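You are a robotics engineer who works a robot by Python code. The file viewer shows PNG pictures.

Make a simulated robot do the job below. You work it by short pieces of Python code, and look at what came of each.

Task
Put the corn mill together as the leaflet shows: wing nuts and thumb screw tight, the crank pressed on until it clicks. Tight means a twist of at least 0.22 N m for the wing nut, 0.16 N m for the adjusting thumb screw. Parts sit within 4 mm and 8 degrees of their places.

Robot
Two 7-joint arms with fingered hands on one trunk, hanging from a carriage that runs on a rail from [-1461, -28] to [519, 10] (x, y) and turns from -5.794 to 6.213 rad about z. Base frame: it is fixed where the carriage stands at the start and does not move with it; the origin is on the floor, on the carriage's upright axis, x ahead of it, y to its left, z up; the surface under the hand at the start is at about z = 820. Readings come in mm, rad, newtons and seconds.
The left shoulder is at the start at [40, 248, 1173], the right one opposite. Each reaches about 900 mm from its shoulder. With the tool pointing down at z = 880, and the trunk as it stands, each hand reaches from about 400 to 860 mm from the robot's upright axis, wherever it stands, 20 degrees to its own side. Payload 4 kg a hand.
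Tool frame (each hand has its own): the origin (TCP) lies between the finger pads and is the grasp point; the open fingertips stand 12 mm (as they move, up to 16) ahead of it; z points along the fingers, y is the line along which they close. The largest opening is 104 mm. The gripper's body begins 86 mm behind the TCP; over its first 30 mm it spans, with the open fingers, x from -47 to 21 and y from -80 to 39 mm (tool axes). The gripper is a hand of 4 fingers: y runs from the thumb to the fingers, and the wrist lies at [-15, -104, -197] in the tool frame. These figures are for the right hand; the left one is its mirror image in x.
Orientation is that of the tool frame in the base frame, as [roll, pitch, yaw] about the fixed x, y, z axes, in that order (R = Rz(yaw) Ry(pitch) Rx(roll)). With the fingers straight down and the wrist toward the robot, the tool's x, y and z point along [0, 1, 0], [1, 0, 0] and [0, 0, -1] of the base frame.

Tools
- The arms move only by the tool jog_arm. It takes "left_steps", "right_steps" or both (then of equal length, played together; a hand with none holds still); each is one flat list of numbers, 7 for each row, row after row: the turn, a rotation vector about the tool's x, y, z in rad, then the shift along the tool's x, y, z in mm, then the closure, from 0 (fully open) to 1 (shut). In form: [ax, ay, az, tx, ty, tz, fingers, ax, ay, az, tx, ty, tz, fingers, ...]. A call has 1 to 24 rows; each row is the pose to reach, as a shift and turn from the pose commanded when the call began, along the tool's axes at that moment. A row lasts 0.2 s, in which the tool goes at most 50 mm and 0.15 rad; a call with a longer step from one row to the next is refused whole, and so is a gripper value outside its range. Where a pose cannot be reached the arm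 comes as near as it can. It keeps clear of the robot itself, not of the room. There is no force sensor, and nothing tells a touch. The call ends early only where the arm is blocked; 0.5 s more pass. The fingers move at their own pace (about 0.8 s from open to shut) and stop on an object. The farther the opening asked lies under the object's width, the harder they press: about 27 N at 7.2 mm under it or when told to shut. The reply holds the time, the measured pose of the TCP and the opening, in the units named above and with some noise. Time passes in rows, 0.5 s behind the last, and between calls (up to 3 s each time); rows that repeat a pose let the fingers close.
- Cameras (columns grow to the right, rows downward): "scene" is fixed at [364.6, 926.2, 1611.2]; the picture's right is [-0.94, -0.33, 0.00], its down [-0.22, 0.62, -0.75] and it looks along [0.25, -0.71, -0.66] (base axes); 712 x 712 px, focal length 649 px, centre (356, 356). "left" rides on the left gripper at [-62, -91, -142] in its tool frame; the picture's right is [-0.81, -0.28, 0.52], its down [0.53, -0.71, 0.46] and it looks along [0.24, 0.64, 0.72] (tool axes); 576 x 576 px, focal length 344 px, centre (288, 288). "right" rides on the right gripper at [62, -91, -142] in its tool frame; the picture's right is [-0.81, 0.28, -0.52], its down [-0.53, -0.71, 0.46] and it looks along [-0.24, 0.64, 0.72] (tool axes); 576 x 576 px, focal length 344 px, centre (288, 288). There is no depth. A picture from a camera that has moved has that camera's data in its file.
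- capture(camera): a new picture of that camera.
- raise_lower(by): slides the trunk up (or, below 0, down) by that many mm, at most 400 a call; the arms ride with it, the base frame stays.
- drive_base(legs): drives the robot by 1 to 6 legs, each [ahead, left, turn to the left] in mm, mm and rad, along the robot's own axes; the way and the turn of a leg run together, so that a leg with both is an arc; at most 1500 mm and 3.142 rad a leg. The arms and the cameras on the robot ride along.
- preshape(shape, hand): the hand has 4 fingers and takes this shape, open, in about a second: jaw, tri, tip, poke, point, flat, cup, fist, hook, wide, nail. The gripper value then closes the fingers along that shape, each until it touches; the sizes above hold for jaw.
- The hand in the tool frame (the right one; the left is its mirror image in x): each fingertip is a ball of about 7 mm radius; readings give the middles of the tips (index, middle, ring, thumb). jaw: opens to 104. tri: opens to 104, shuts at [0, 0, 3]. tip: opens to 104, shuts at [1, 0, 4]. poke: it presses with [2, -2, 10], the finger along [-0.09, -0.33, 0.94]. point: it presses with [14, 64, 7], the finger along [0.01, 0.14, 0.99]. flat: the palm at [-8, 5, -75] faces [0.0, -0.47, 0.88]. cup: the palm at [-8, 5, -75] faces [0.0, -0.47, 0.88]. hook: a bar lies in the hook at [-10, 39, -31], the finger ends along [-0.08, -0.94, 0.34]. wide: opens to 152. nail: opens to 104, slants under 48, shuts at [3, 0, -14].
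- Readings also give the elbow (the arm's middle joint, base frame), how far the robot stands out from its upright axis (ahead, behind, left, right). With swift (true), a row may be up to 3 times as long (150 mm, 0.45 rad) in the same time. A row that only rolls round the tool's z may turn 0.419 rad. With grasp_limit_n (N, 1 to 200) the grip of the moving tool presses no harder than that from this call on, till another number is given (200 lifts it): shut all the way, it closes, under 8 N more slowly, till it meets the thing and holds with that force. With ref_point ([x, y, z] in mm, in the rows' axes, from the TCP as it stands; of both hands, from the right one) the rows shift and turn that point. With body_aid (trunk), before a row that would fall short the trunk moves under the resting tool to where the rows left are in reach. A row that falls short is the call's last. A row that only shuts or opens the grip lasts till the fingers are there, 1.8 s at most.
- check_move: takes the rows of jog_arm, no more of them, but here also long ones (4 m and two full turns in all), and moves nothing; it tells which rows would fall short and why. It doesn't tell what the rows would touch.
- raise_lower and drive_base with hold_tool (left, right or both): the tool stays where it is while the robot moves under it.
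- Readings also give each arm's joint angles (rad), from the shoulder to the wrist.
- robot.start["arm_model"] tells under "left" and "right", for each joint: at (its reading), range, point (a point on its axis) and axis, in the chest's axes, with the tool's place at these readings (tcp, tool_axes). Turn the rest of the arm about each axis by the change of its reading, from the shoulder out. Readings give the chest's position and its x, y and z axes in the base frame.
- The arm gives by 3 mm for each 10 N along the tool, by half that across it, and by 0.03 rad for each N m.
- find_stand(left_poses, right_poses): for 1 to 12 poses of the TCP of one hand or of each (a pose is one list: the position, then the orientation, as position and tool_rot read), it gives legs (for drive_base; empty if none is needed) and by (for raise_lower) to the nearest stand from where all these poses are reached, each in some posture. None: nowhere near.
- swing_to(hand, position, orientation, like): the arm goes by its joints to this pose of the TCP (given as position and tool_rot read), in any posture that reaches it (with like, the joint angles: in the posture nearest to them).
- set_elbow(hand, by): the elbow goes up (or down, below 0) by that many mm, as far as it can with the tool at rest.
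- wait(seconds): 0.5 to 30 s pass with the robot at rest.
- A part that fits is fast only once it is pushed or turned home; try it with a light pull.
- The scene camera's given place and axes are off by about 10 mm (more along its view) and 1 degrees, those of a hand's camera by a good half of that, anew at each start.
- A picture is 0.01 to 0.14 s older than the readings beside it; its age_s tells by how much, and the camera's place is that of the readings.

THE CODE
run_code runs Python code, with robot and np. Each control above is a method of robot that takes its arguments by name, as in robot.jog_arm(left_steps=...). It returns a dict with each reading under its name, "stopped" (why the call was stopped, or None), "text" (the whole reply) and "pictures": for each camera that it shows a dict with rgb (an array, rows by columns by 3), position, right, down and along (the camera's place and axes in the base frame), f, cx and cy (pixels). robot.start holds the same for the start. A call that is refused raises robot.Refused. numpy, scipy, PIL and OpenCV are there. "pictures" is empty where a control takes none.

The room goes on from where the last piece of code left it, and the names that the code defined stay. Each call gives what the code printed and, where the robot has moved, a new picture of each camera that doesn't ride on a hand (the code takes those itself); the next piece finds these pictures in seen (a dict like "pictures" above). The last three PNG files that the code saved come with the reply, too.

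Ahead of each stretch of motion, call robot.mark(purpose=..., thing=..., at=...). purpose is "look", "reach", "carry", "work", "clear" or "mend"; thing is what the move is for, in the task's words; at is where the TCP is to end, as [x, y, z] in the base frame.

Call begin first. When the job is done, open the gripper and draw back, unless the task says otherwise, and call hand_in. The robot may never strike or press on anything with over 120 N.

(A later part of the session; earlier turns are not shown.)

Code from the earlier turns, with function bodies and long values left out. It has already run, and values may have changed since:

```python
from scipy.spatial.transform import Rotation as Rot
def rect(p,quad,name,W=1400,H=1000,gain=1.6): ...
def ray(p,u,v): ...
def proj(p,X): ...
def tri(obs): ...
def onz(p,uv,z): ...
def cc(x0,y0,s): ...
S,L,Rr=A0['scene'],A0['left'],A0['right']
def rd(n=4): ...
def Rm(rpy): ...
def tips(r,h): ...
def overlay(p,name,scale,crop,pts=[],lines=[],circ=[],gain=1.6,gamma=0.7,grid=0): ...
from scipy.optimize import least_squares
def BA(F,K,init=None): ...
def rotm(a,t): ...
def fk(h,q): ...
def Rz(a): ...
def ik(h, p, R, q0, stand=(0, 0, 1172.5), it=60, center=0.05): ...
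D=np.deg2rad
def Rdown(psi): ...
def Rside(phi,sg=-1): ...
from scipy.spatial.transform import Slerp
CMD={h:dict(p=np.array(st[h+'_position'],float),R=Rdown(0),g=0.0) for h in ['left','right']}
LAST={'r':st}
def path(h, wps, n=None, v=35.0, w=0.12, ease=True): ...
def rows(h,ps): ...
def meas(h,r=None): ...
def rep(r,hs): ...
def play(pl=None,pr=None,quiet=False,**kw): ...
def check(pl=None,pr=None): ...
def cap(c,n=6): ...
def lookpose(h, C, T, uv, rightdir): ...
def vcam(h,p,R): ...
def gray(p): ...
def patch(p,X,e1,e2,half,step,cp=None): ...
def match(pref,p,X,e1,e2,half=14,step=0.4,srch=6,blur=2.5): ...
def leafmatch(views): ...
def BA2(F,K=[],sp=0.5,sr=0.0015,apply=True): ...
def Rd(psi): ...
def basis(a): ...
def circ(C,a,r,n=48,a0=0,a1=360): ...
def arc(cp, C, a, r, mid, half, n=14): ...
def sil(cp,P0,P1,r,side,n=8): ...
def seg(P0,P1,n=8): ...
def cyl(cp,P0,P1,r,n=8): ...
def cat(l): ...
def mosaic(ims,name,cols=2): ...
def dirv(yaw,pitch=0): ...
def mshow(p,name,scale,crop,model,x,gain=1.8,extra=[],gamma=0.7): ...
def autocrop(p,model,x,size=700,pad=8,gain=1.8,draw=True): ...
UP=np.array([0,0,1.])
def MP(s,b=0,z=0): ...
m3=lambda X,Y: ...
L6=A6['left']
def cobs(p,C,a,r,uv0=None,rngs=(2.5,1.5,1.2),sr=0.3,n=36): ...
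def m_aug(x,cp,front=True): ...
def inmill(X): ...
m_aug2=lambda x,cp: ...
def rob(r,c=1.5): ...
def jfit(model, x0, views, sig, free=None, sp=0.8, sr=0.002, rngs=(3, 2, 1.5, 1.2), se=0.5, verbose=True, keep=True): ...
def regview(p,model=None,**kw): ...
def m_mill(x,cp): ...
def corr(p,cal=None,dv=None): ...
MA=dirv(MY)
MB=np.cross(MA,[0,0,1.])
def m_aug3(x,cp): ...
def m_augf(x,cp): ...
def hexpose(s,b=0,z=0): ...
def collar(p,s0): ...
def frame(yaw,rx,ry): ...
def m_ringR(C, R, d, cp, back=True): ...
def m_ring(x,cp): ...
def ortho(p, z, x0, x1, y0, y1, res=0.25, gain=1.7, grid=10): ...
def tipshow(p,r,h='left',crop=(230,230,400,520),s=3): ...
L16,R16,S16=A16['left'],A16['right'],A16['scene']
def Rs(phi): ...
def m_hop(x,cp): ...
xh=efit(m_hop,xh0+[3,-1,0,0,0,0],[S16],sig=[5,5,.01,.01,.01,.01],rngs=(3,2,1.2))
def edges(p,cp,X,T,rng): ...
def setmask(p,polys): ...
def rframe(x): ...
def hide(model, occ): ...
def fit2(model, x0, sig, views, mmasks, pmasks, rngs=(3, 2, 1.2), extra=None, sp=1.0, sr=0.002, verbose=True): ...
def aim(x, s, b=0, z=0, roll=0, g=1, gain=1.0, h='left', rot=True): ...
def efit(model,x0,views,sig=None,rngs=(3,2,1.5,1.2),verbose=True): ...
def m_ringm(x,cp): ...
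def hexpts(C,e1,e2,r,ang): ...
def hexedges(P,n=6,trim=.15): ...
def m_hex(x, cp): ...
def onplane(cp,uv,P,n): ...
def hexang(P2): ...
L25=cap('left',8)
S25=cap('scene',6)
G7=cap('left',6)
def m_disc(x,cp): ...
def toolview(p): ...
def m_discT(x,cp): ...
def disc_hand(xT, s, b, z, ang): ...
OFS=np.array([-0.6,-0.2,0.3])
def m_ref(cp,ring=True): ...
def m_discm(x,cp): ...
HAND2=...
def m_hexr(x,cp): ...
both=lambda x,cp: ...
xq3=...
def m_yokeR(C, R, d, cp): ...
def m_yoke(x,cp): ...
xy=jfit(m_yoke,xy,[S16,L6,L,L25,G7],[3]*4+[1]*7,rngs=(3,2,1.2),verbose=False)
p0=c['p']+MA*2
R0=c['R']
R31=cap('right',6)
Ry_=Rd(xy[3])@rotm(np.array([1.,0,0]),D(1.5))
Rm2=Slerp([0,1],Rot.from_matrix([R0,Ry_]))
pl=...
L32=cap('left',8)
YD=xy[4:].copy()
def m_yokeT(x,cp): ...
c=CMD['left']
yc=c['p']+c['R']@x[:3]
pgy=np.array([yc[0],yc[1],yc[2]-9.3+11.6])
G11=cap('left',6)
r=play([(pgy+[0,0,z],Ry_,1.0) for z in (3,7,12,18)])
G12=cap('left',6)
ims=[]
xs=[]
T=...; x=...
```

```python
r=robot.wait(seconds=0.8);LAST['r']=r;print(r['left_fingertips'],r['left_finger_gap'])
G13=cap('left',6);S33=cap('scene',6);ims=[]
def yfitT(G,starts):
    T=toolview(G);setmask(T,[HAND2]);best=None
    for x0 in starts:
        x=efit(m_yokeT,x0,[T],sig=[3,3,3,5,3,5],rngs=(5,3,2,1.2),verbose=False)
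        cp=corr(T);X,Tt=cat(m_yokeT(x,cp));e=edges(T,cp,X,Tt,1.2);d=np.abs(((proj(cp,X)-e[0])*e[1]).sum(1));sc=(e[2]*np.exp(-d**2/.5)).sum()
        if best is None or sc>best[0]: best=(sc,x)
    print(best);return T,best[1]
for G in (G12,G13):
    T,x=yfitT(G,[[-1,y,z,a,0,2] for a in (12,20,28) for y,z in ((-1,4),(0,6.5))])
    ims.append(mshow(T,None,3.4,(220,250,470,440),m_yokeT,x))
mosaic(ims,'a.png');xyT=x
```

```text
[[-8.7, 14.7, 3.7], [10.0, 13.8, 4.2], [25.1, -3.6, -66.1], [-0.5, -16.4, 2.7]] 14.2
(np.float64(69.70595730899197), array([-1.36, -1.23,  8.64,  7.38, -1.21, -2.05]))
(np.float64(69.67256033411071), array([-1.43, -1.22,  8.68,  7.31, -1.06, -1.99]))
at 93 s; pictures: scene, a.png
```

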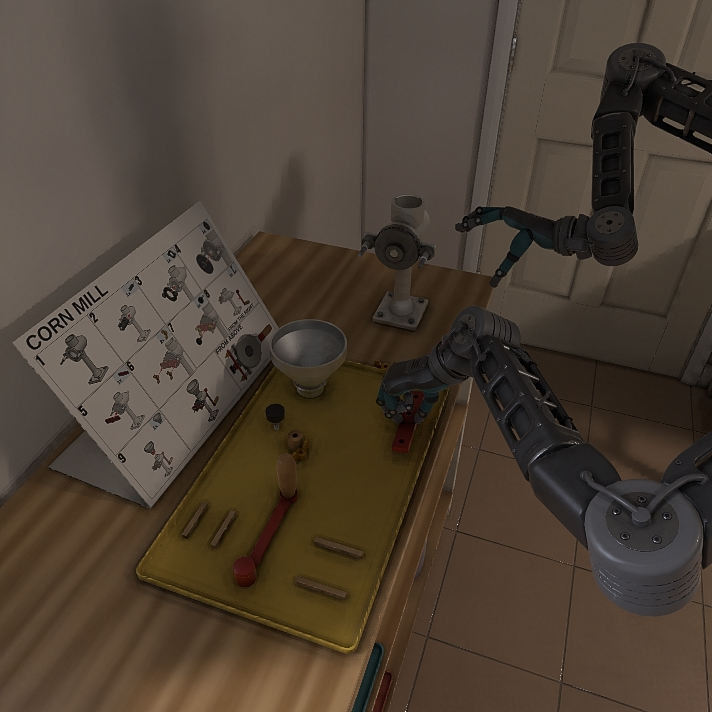

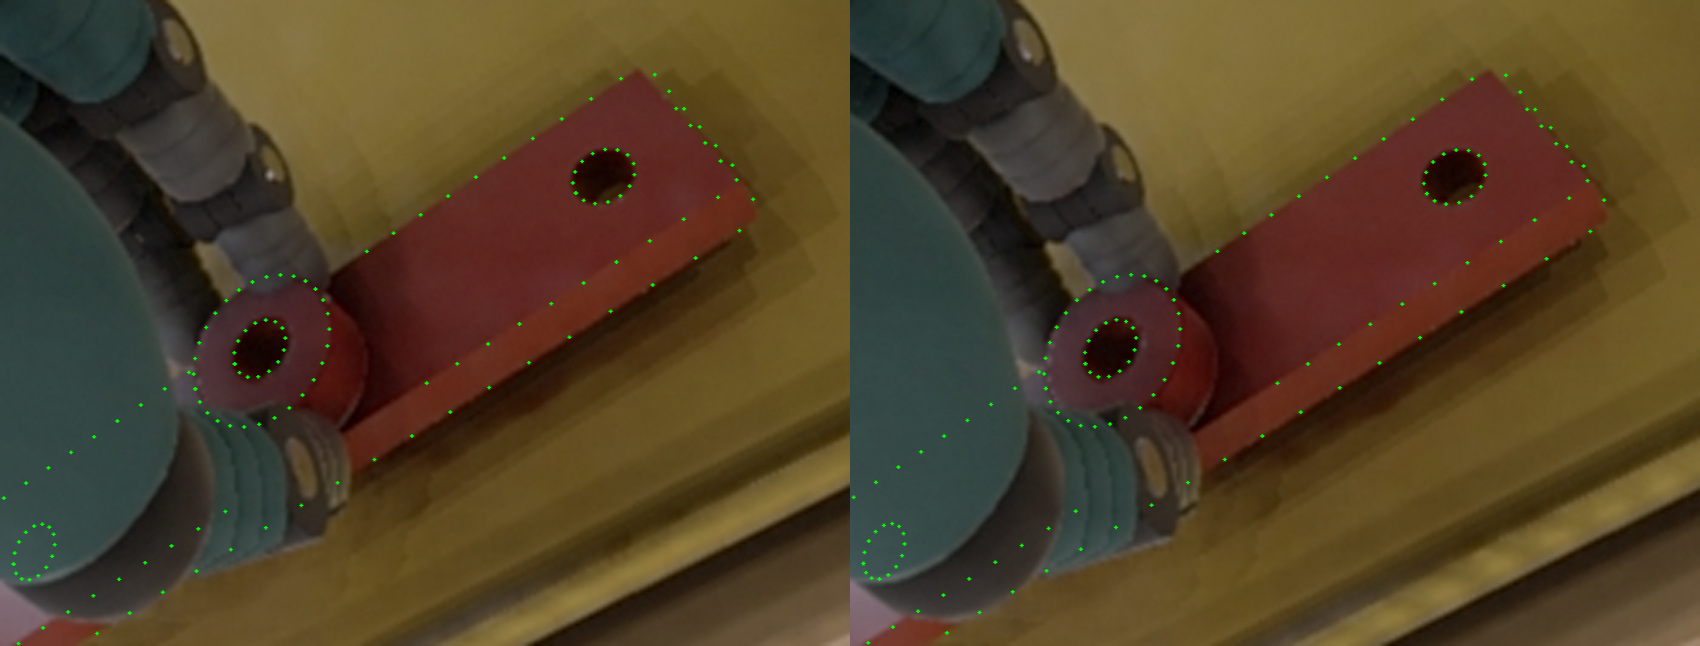

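```python
Ryt=Rot.from_rotvec(D([8.5,xyT[4],xyT[5]+1])).as_matrix()@np.array([[0,1,0],[1,0,0],[0,0,-1.]]).T
Re=np.stack([-UP,-MB,MA],1)@Ryt.T;pe=MP(76)-Re@xyT[:3]-OFS
Rm3=Slerp([0,1],Rot.from_matrix([CMD['left']['R'],Re]))
pl=path('left',[([545,190,925],Rm3(0.15).as_matrix(),1),([580,140,1010],Rm3(0.68).as_matrix(),1),(pe+MA*45-MB*10+UP*6,Rm3(0.97).as_matrix(),1),(pe,Re,1)],v=32,w=0.12)
for p,R,g in pl[::2]:
    e=[p+R@[s*69,0,15] for s in (-1,1)];print(np.round(e).ravel(),round(min(np.hypot(np.linalg.norm(q[:2]-xh[:2])-64 if np.linalg.norm(q[:2]-xh[:2])>64 else 0,max(q[2]-930,0)) for q in e)))
r=play(pl);print(r['left_fingertips'])
A34={c:cap(c,8) for c in ['left','right']};L34,R34=A34['left'],A34['right']
mosaic([mshow(L34,None,3.2,(230,230,500,520),None,None),mshow(R34,None,5,(40,200,220,350),None,None)],'a.png')
```

```text
[543. 127. 857. 536. 264. 853.] 121
[556. 121. 917. 528. 255. 898.] 110
[571. 116. 951. 522. 242. 921.] 100
[586. 112. 981. 516. 225. 943.] 99
[ 603.  107. 1003.  514.  204.  962.] 102
[ 620.  102. 1017.  514.  181.  976.] 105
[ 638.   96. 1020.  518.  154.  985.] 102
[ 663.   86. 1018.  532.  122.  992.] 97
[ 689.   68. 1014.  552.   83. 1001.] 95
[ 707.   29. 1007.  569.   31. 1004.] 110
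left t 97.9 pos [ 638.    28.  1006.5] d [-2.99 -0.66  1.16] drot(deg) [ 0.15  0.11 -0.11] gap 14.1 q [ 1.14  0.47 -0.92  1.24  1.68 -1.38  2.16]
[[-10.3, 14.5, 4.7], [8.0, 14.6, 4.0], [25.1, -3.6, -66.1], [-0.4, -15.5, 2.8]]
at 98 s; pictures: scene, a.png
```

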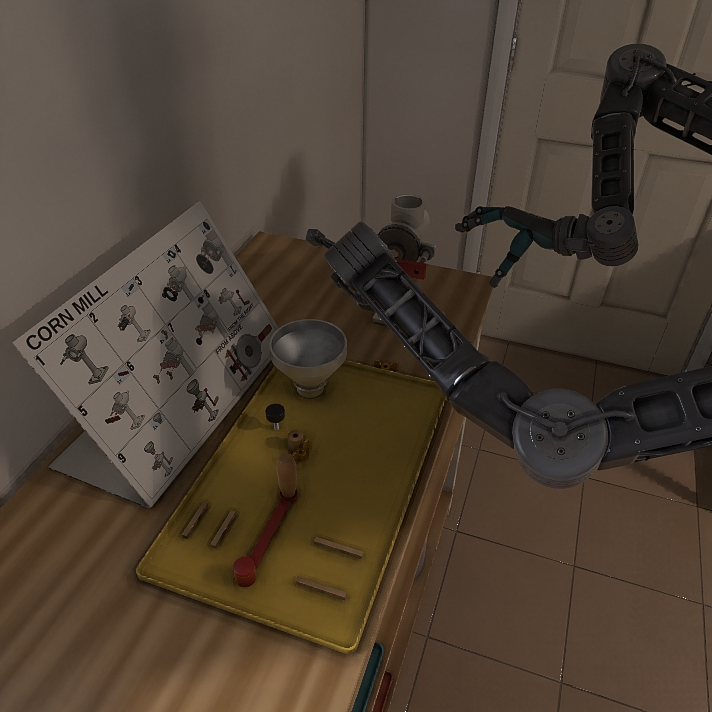

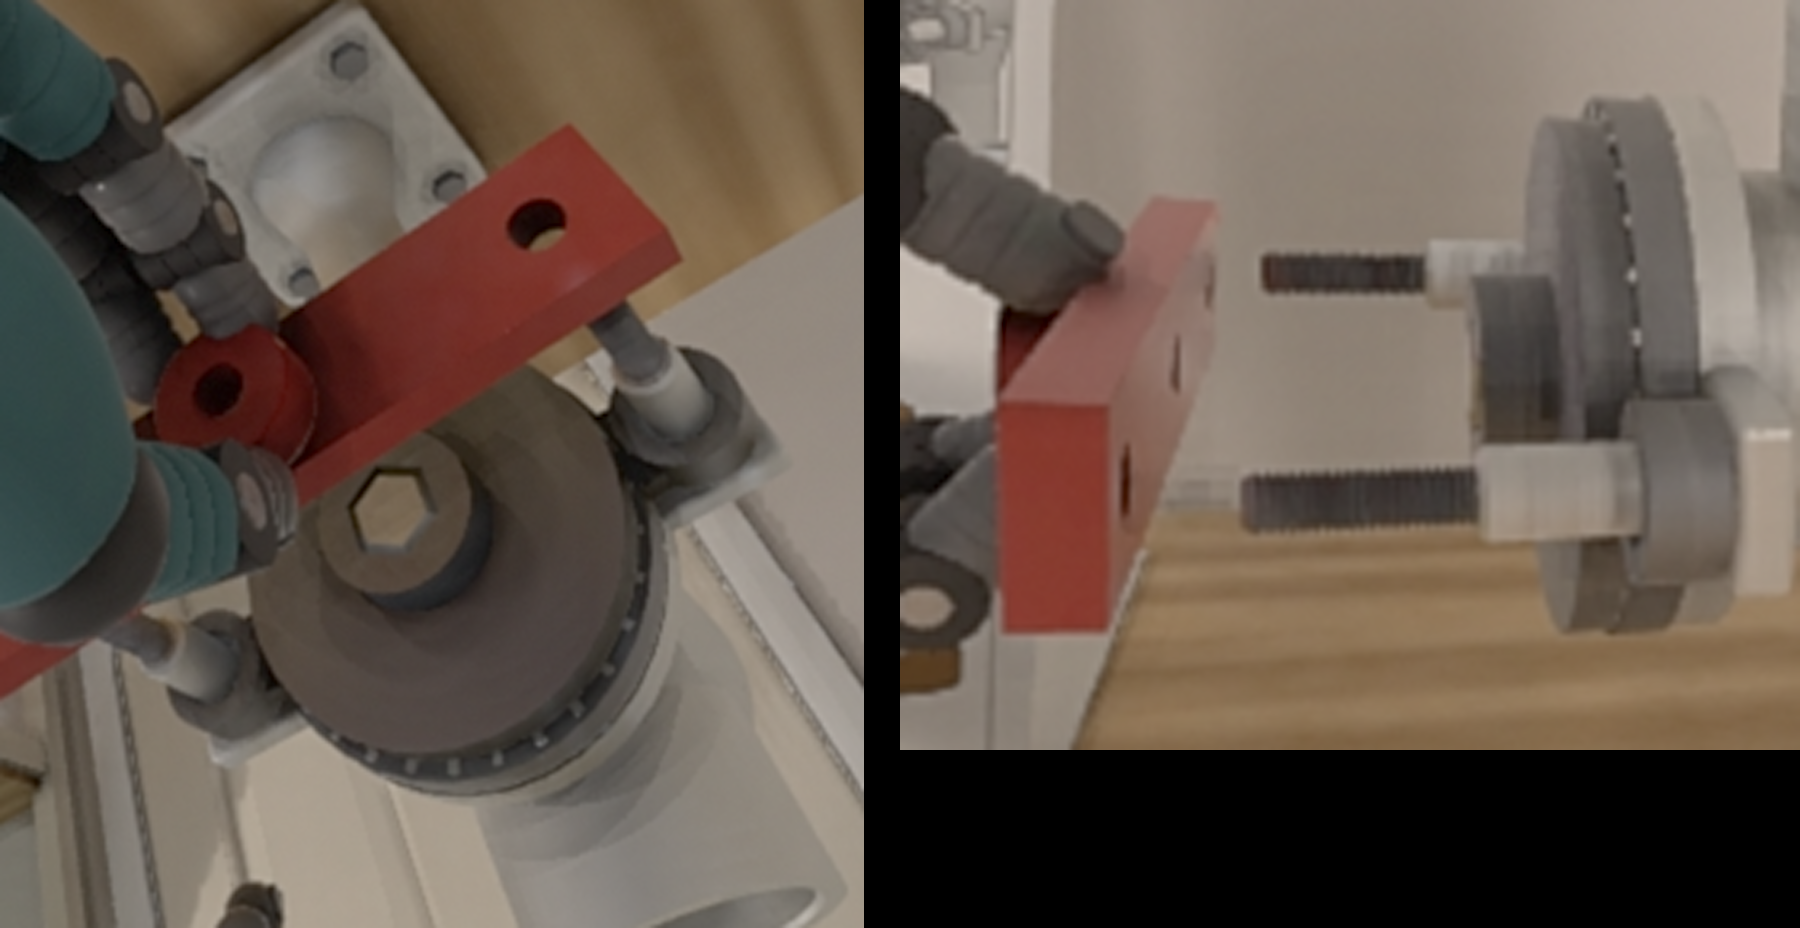

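```python
def box(cp,C,R,h,vis,n=(6,24,5),trim=1.5):
    # C centre, h half sizes; vis: the visible faces as (axis,sign)
    out=[]
    for ax in range(3):
        o=[i for i in range(3) if i!=ax]
        for s0 in (-1,1):
            for s1_ in (-1,1):
                if (o[0],s0) in vis or (o[1],s1_) in vis:
                    P=C+R[:,o[0]]*h[o[0]]*s0+R[:,o[1]]*h[o[1]]*s1_;d=R[:,ax]*(h[ax]-trim)
                    out.append(seg(P-d,P+d,n[ax]))
    return out
def m_yokem(x,cp):
    C=MP(*x[:3]);R=rframe(x[3:6]);w,l,t,hb,rh=x[6:] if len(x)>6 else YD2;n=R[:,2];u=R[:,1]   # C: centre of the back face
    if cp['cam']=='right':
        vis=[(0,1),(1,-1)]+([(2,-1)] if YB else [])
        return box(cp,C+n*t/2,R,[w,l,t/2],vis)+([circ(C-54*u,n,rh,12)] if YB else [])
    return box(cp,C+n*t/2,R,[w,l,t/2],[(0,1),(2,1)])+[circ(C+n*t+54*u,n,rh,24),circ(C+n*(t+hb),n,12,30),circ(C+n*(t+hb),n,4.5,16)]
YB=True
def m_ref2(cp):
    Cd=MP(25.4,0.5,-2)
    return m_ref(cp)+([circ(Cd-MA*11,MA,40,50),circ(Cd,MA,16.1,24)] if cp['cam']=='left' else [])
cl=cc(230,230,3.2);cr=lambda X,Y:np.array([40+(X-900)/5,200+Y/5])
def ycorn(x):
    C=MP(*x[:3]);R=rframe(x[3:6]);w,l,t=x[6:9];f=lambda a,b,c:C+R@[a*w,b*l,c*t]
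    return np.r_[(proj(corr(R34),[f(1,-1,1),f(1,-1,0),f(-1,-1,0),f(-1,-1,1),f(1,1,1),f(1,1,0)])-[cr(1002,403),cr(1108,404),cr(1108,633),cr(1004,633),cr(1152,199),cr(1218,201)]).ravel(),
      (proj(corr(L34),[f(-1,1,1),f(1,1,1),f(1,1,0)])-[cl(569,124),cl(667,222),cl(681,258)]).ravel(),(x[6:]-[13,68,9.5])*2]
x0=least_squares(ycorn,[66,0,0,0,0,0,13,68,9.5]).x;print(x0)
YOKEL=np.array([cl(*u) for u in [(130,410),(570,110),(695,260),(300,510),(0,710),(0,620)]]);YOKER=np.array([cr(*u) for u in [(900,180),(1230,180),(1230,650),(900,650)]])
xq=fit2(m_yokem,np.r_[x0,10.5,4.5],[2]*6+[.3,.3,.5,.5,.2],[L34,R34],[[HAND2,YOKEL],[YOKER]],[[HAND2],[]],extra=m_ref2,rngs=(3,2,1.5,1.2))
both=lambda x,cp:m_yokem(x,cp)+m_ref2(cp)
mosaic([mshow(L34,None,3.2,(230,230,500,520),both,xq),mshow(R34,None,5,(40,200,220,350),both,xq)],'a.png')
```

```text
[65.01  0.21 -0.52  3.31 -1.8   4.11 12.88 67.99  9.61]
  dv left [ 1.08 -2.12 -0.67] [0.63 2.09 0.15]
  dv right [2.93 2.99 1.37] [-1.98  0.94 -0.2 ]
fit [65.41 -0.83  0.67  3.22 -2.36  3.32 12.87 67.85  9.81 10.28  4.5 ] 
 sd [0.1  0.09 0.08 0.18 0.07 0.07 0.05 0.08 0.07 0.14 0.06]
at 98 s; pictures: a.png
```

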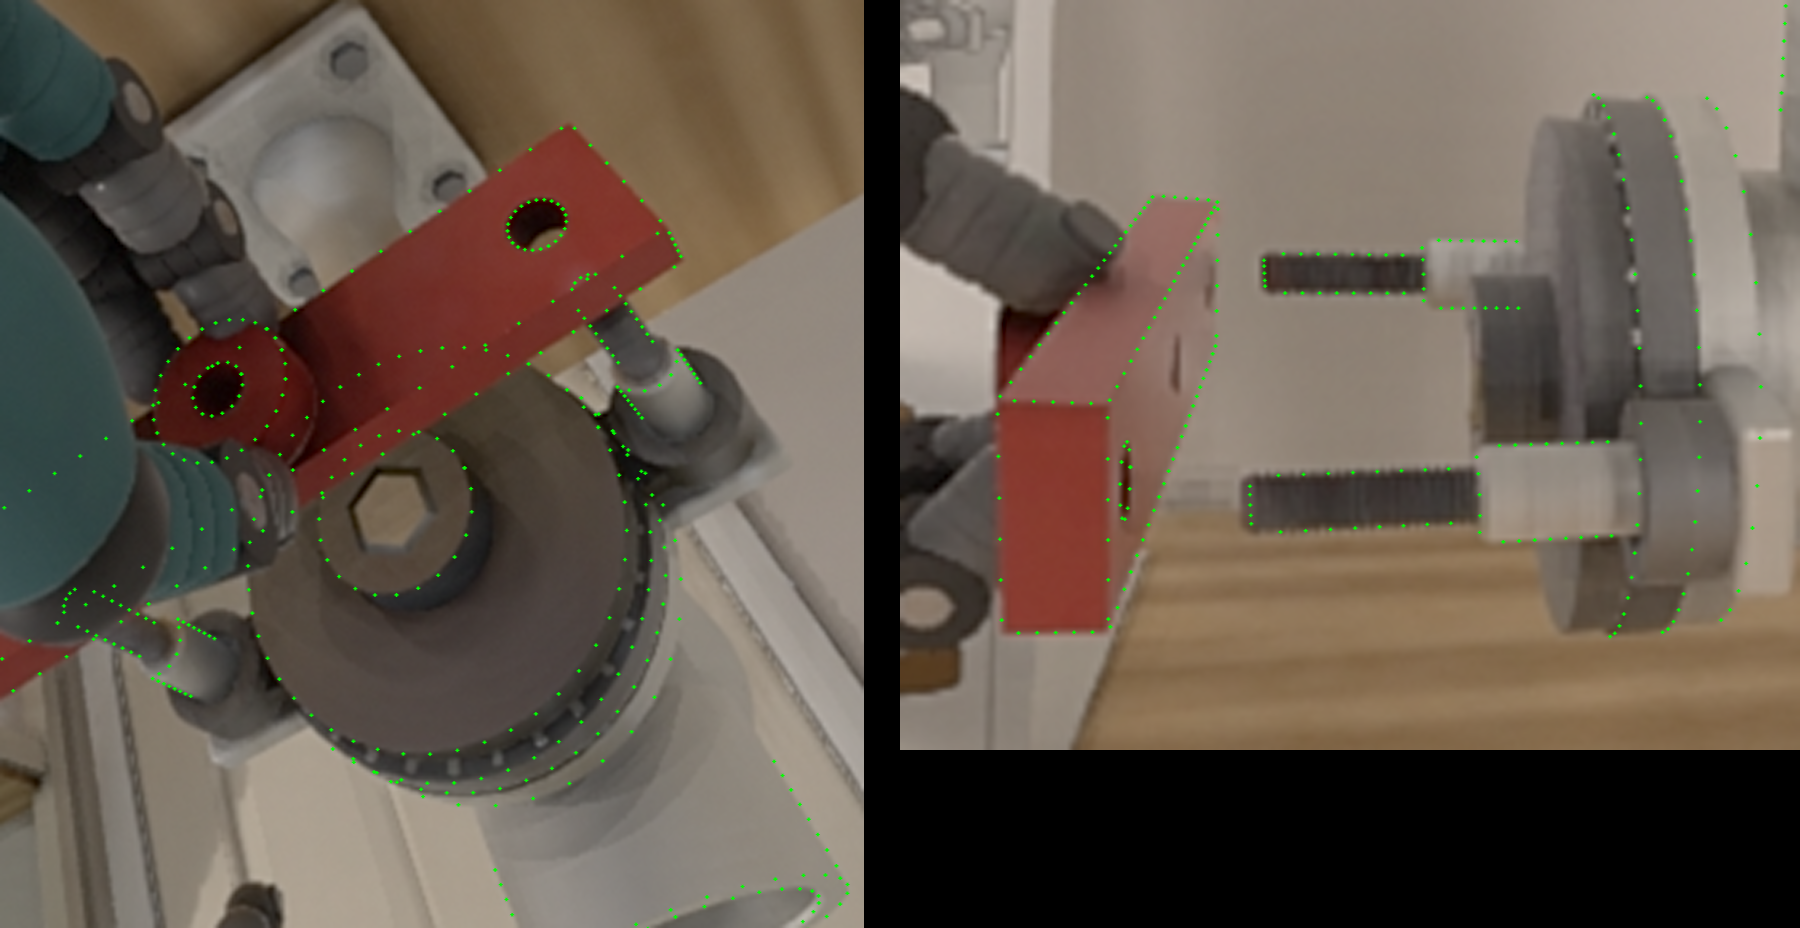

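```python
YD2=[12.9,67.9,9.85,10.2,4.5]
r=play(path('left',[aim(xq,59)],n=3))
def ycap(s):
    Lx,Rx=cap('left',8),cap('right',8)
    u=proj(corr(Rx),MP(s,0,0))[0]
    YR=np.array([[0,230],[u+12,230],[u+12,335],[0,335]])
    x=fit2(m_yokem,[s,0,0,0,0,0],[2]*6,[Lx,Rx],[[HAND2,YOKEL],[YR]],[[HAND2],[]],extra=m_ref2,rngs=(4,2.5,1.5,1.2))
    mosaic([mshow(Lx,None,3.2,(230,230,500,520),both,x),mshow(Rx,None,5,(40,200,220,350),both,x)],'a.png')
    R=rframe(x[3:6]);print('holes',inmill(MP(*x[:3])-54*R[:,1]),inmill(MP(*x[:3])+54*R[:,1]))
    return x,Lx,Rx
xq,L35,R35=ycap(59)
```

```text
left t 98.8 pos [ 640.6   21.4 1004.6] d [-0.62 -0.76  1.04] drot(deg) [0.06 0.16 0.32] gap 14.1 q [ 1.08  0.49 -0.9   1.32  1.66 -1.27  2.18]
  dv left [ 0.55 -4.32  0.88] [0.42 1.11 0.64]
  dv right [2.8  0.62 0.33] [-1.34  0.85 -0.27]
fit [59.93  1.13 -0.29 -0.07  0.34 -0.  ] 
 sd [0.11 0.08 0.08 0.16 0.07 0.07]
holes [ 59.61 -52.87  -0.29] [60.25 55.13 -0.29]
at 99 s; pictures: scene, a.png
```

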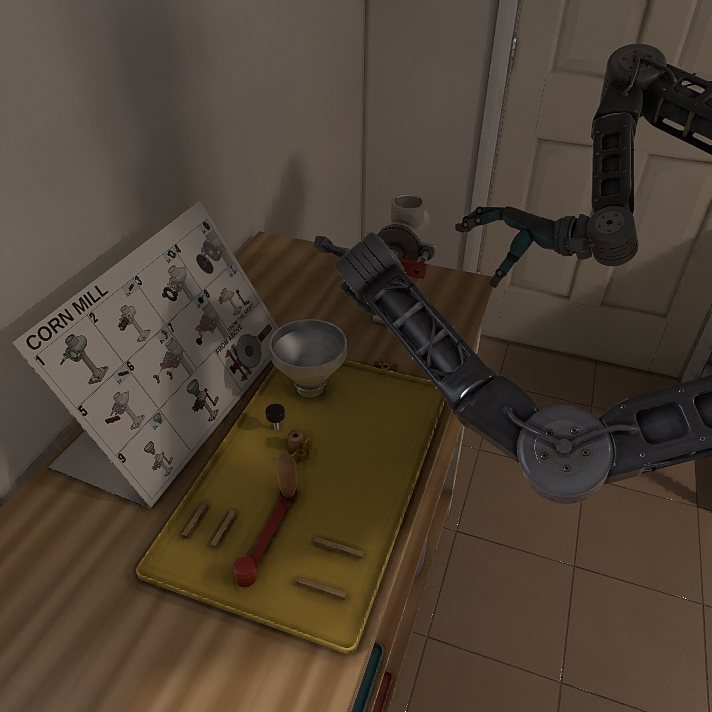

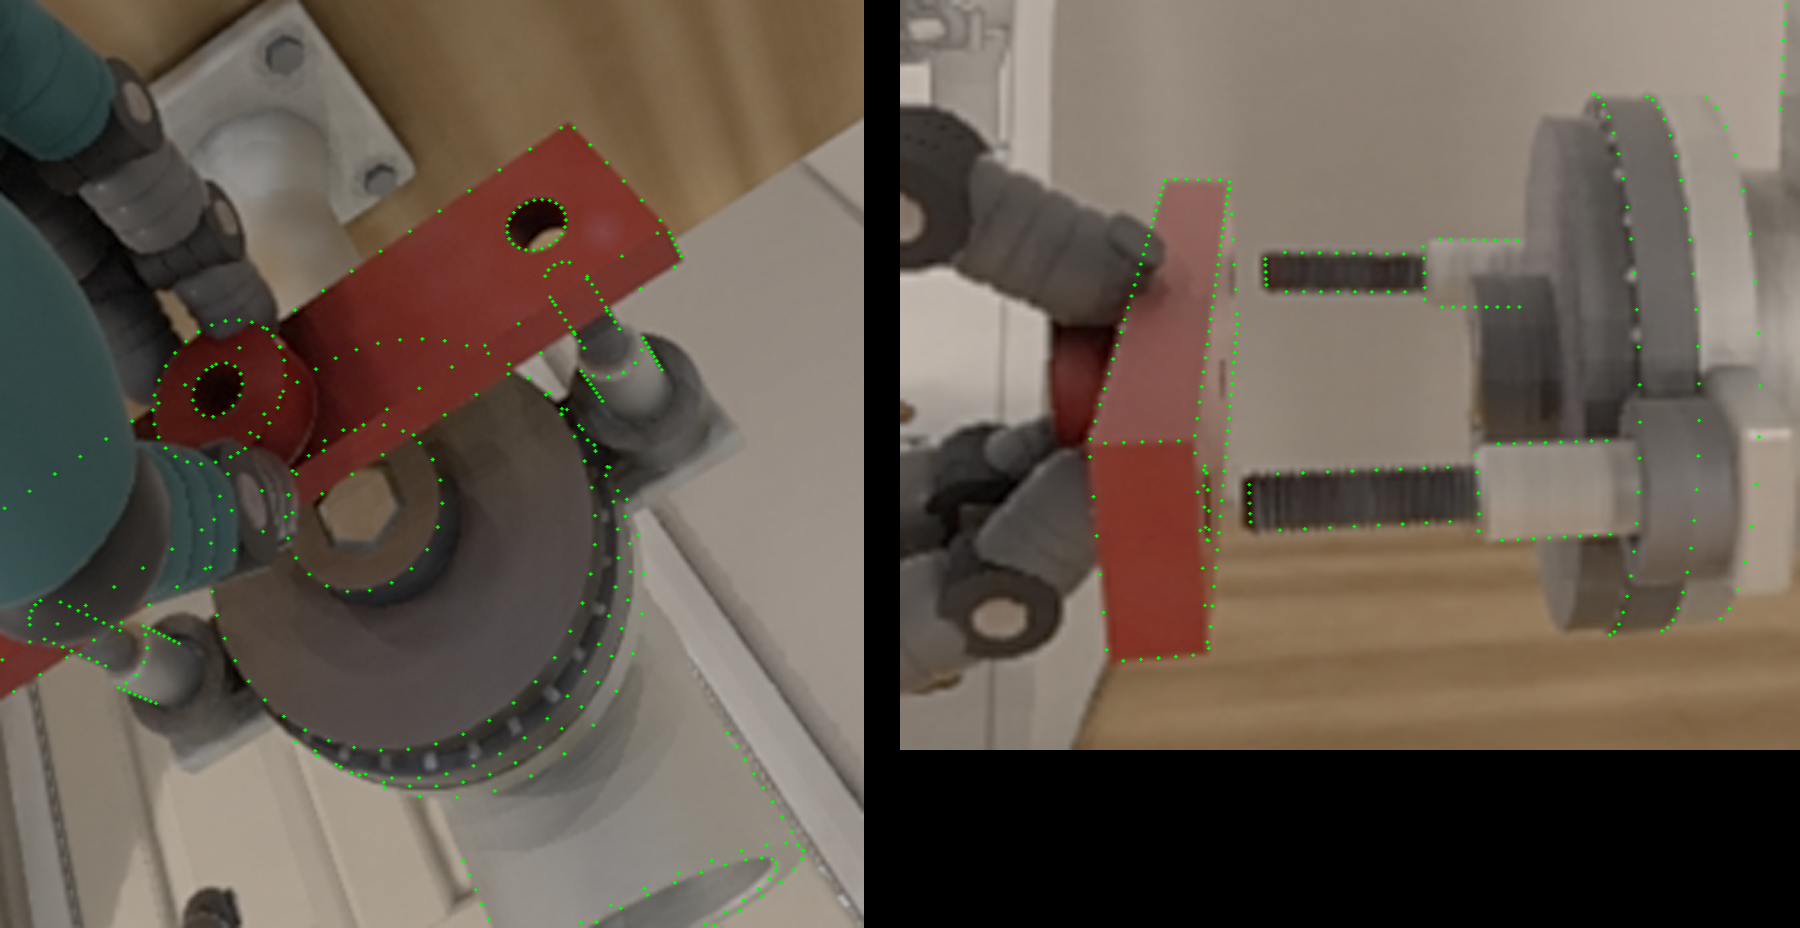

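```python
r=play([aim(xq,58.5,gain=.65),aim(xq,57,gain=.65)])
xq,L36,R36=ycap(57)
```

```text
left t 99.6 pos [ 640.    18.5 1004.6] d [-0.61 -0.73  0.84] drot(deg) [ 0.01  0.22 -0.03] gap 14.7 q [ 1.09  0.48 -0.9   1.31  1.66 -1.28  2.17]
  dv left [ 1.68 -3.75  0.62] [ 0.46  1.25 -0.76]
  dv right [2.69 0.75 1.31] [-1.5   0.87 -0.08]
fit [56.87  0.63 -0.11  0.75 -0.68  3.26] 
 sd [0.1  0.08 0.08 0.17 0.07 0.07]
holes [ 57.49 -53.28   2.96] [56.25 54.54 -3.19]
at 100 s; pictures: scene, a.png
```

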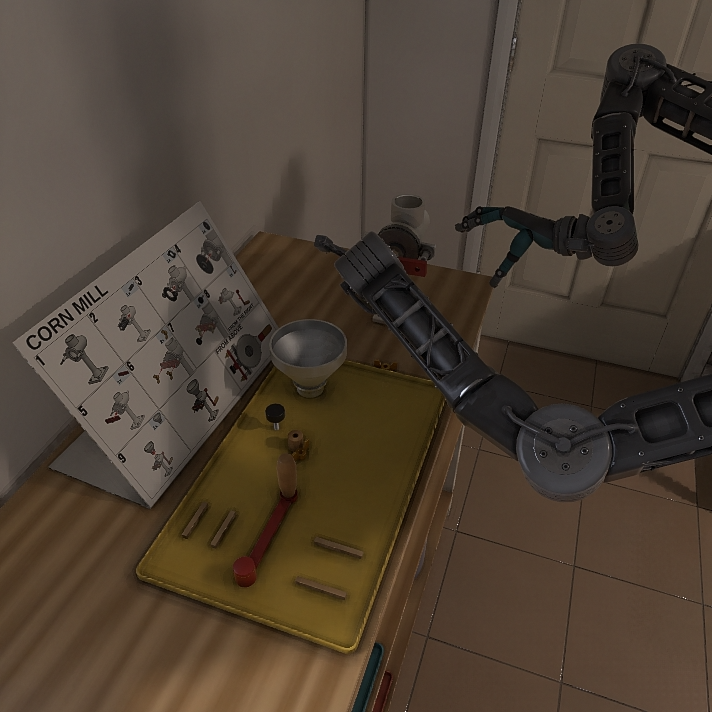

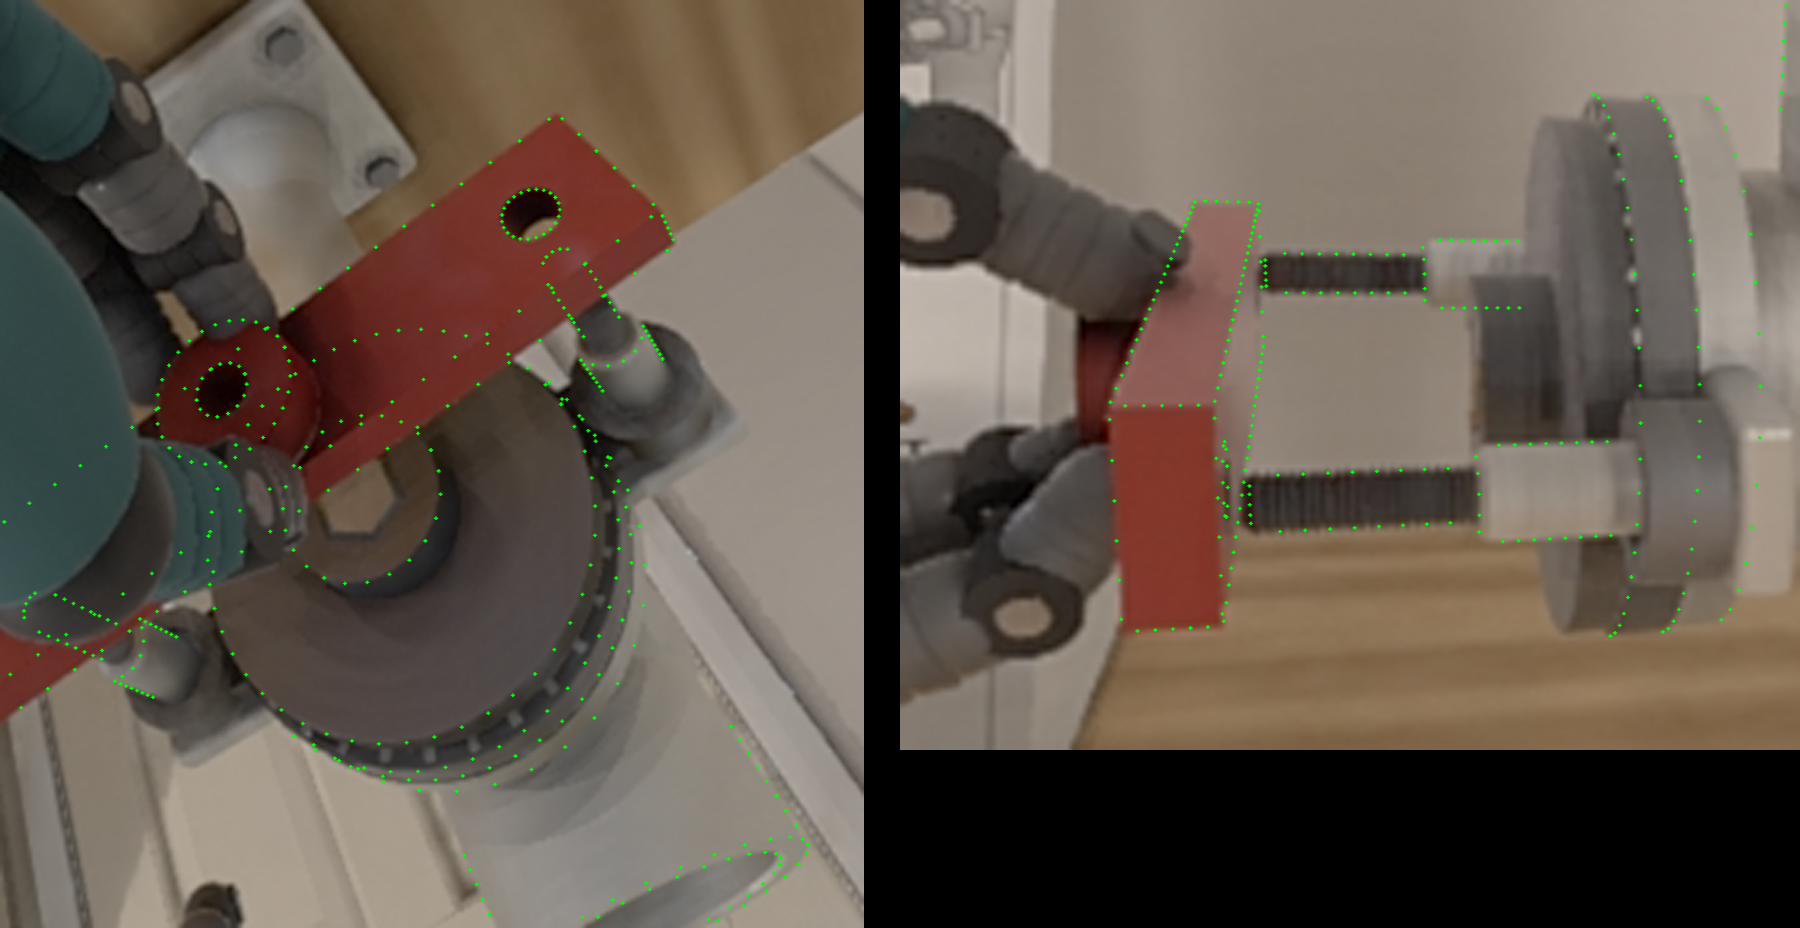

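```python
xa_=xq.copy();xa_[1]=0.4
r=play([aim(xa_,57.3)]);print(r['left_fingertips'])
xq,L37,R37=ycap(57.3)
```

```text
left t 100.2 pos [ 639.3   18.9 1005. ] d [-0.78 -0.7   1.46] drot(deg) [-0.16 -0.16  0.09] gap 14.7 q [ 1.05  0.51 -0.89  1.37  1.63 -1.22  2.16]
[[-9.9, 14.0, 4.0], [8.0, 14.6, 4.0], [25.1, -3.6, -66.1], [-2.6, -15.3, 3.3]]
  dv left [-0.02 -2.52 -0.97] [-0.16  0.63 -0.31]
  dv right [2.44 0.78 0.66] [-1.56  0.87 -0.42]
fit [57.52  0.03  0.62 -0.09  0.09  0.01] 
 sd [0.1  0.08 0.08 0.18 0.07 0.07]
holes [ 57.43 -53.97   0.63] [57.6  54.03  0.61]
at 100 s; pictures: scene, a.png
```

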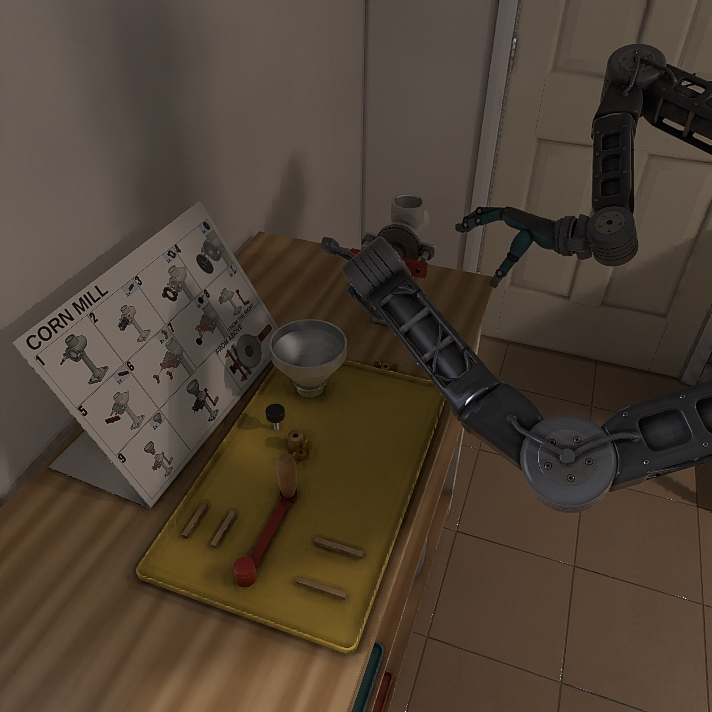

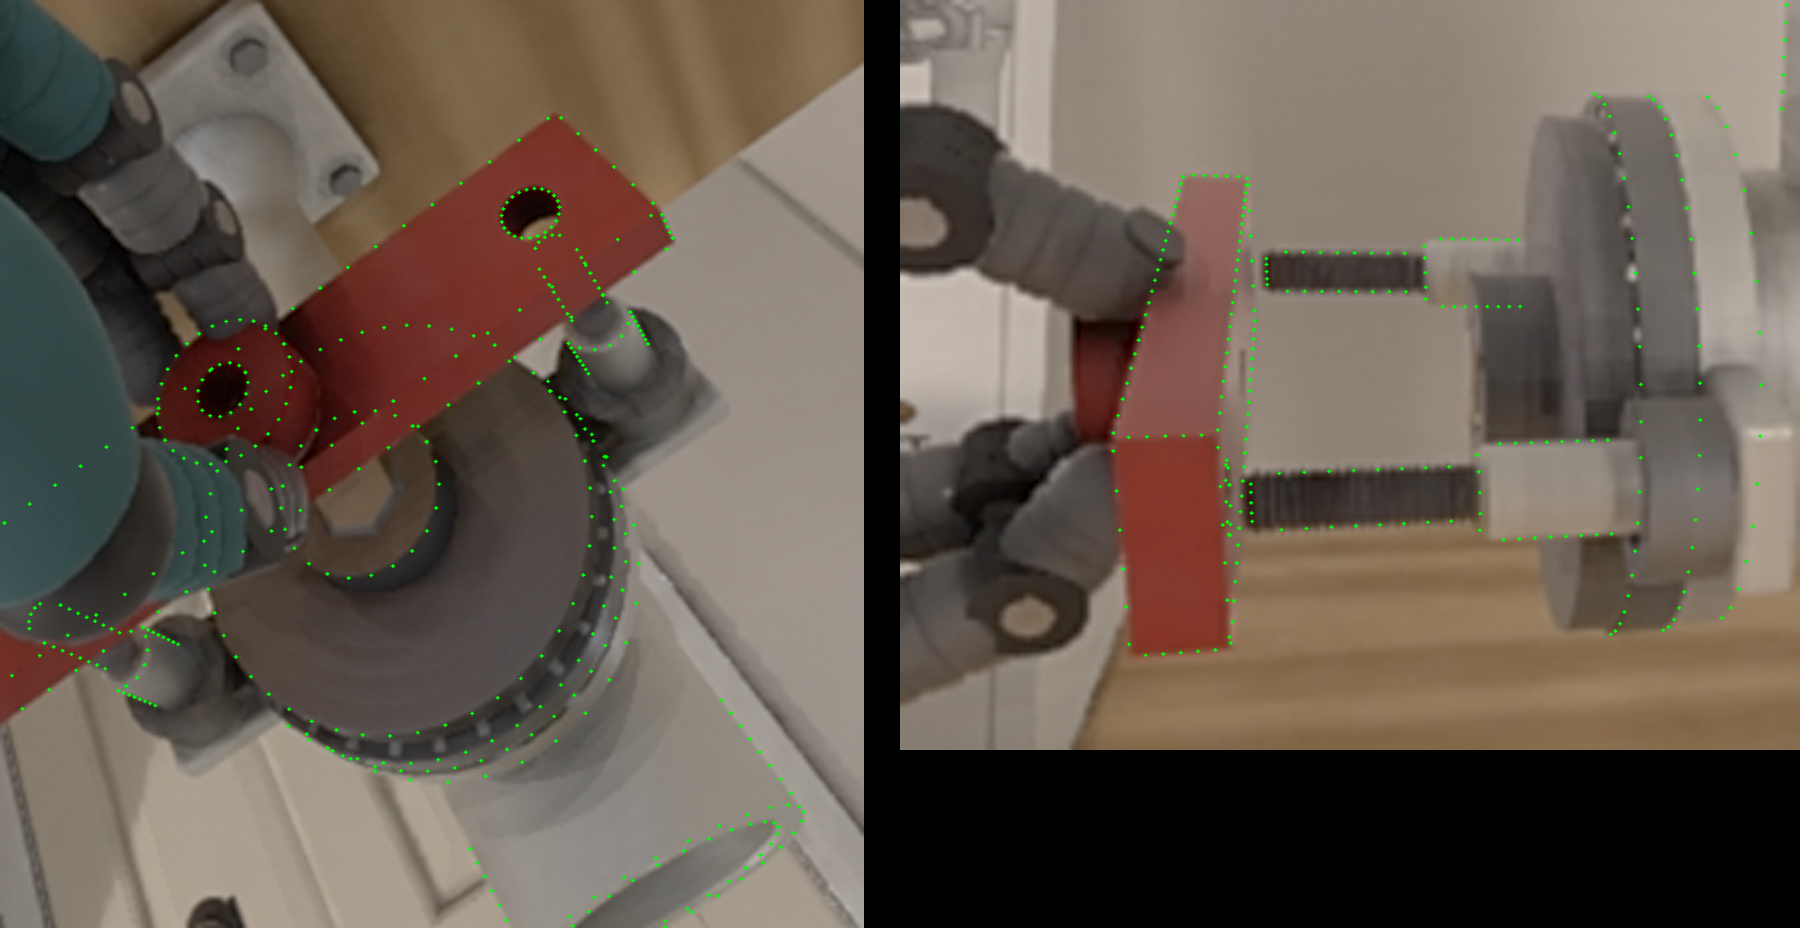

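```python
robot.mark(purpose='work',thing='bridge (red bar)',at=MP(48).tolist())
r=play([aim(xq,s,gain=.6) for s in (56,54.5,53,51)]);print(r['left_fingertips'])
YB=False
xq,L38,R38=ycap(51.3)
```

```text
left t 101.2 pos [ 639.1   13.6 1005.5] d [-1.1   0.51  2.32] drot(deg) [-0.29  0.07  0.09] gap 14.8 q [ 1.06  0.5  -0.89  1.36  1.62 -1.21  2.17]
[[-9.9, 14.0, 4.0], [9.6, 13.2, 3.9], [25.1, -3.6, -66.1], [-1.0, -16.1, 2.9]]
  dv left [-1.9  -0.58 -0.61] [-0.71  0.1   0.67]
  dv right [ 1.79 -0.06  0.84] [-1.15  0.69 -0.5 ]
fit [50.94 -0.16  0.35 -1.1   0.31 -0.87] 
 sd [0.11 0.08 0.08 0.22 0.08 0.07]
holes [ 50.65 -54.15  -0.47] [51.24 53.84  1.16]
at 101 s; pictures: scene, a.png
```

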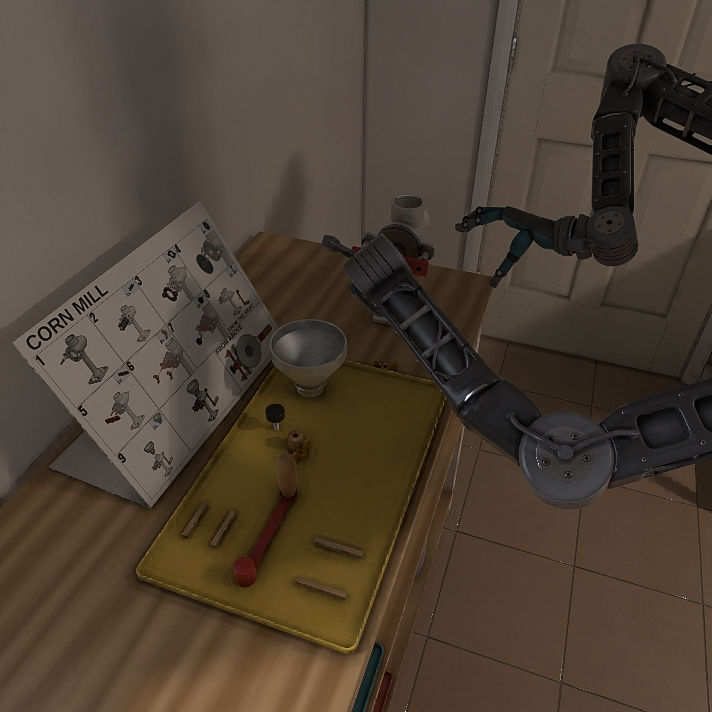

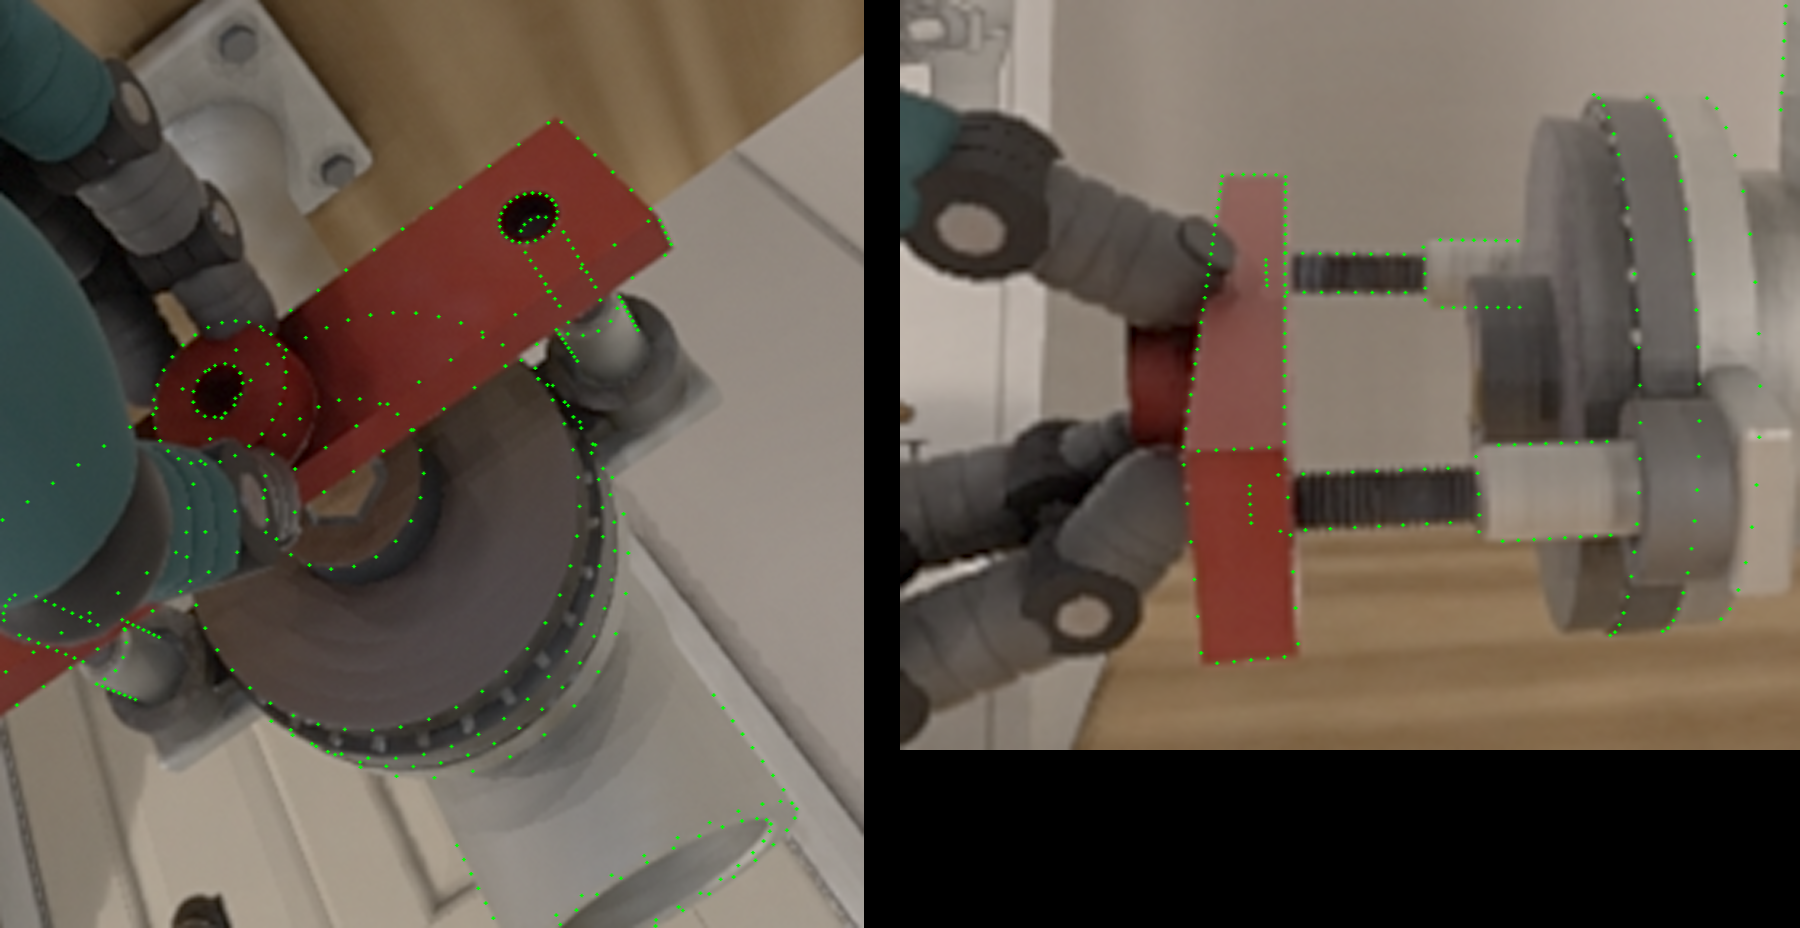

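```python
r=play([aim(xq,s,gain=.6) for s in (48,44,40,36,32.5,30,28.8)]);print(r['left_fingertips'])
xq,L39,R39=ycap(30.3)
```

```text
left t 103.1 pos [ 641.5   -8.2 1004.4] d [0.76 0.81 1.2 ] drot(deg) [ 0.02 -0.19  0.05] gap 14.8 q [ 1.09  0.46 -0.93  1.34  1.61 -1.2   2.2 ]
[[-9.9, 14.0, 4.0], [9.6, 13.2, 3.9], [25.1, -3.6, -66.1], [-1.0, -16.1, 2.9]]
  dv left [ 1.8  -2.65 -1.62] [-0.59  0.78 -0.28]
  dv right [2.69 1.12 0.68] [-1.5   0.88 -0.41]
fit [29.94 -0.53 -0.59 -0.02 -0.07 -0.33] 
 sd [0.11 0.08 0.08 0.23 0.09 0.08]
holes [ 30.   -54.53  -0.9 ] [29.88 53.47 -0.28]
at 103 s; pictures: scene, a.png
```

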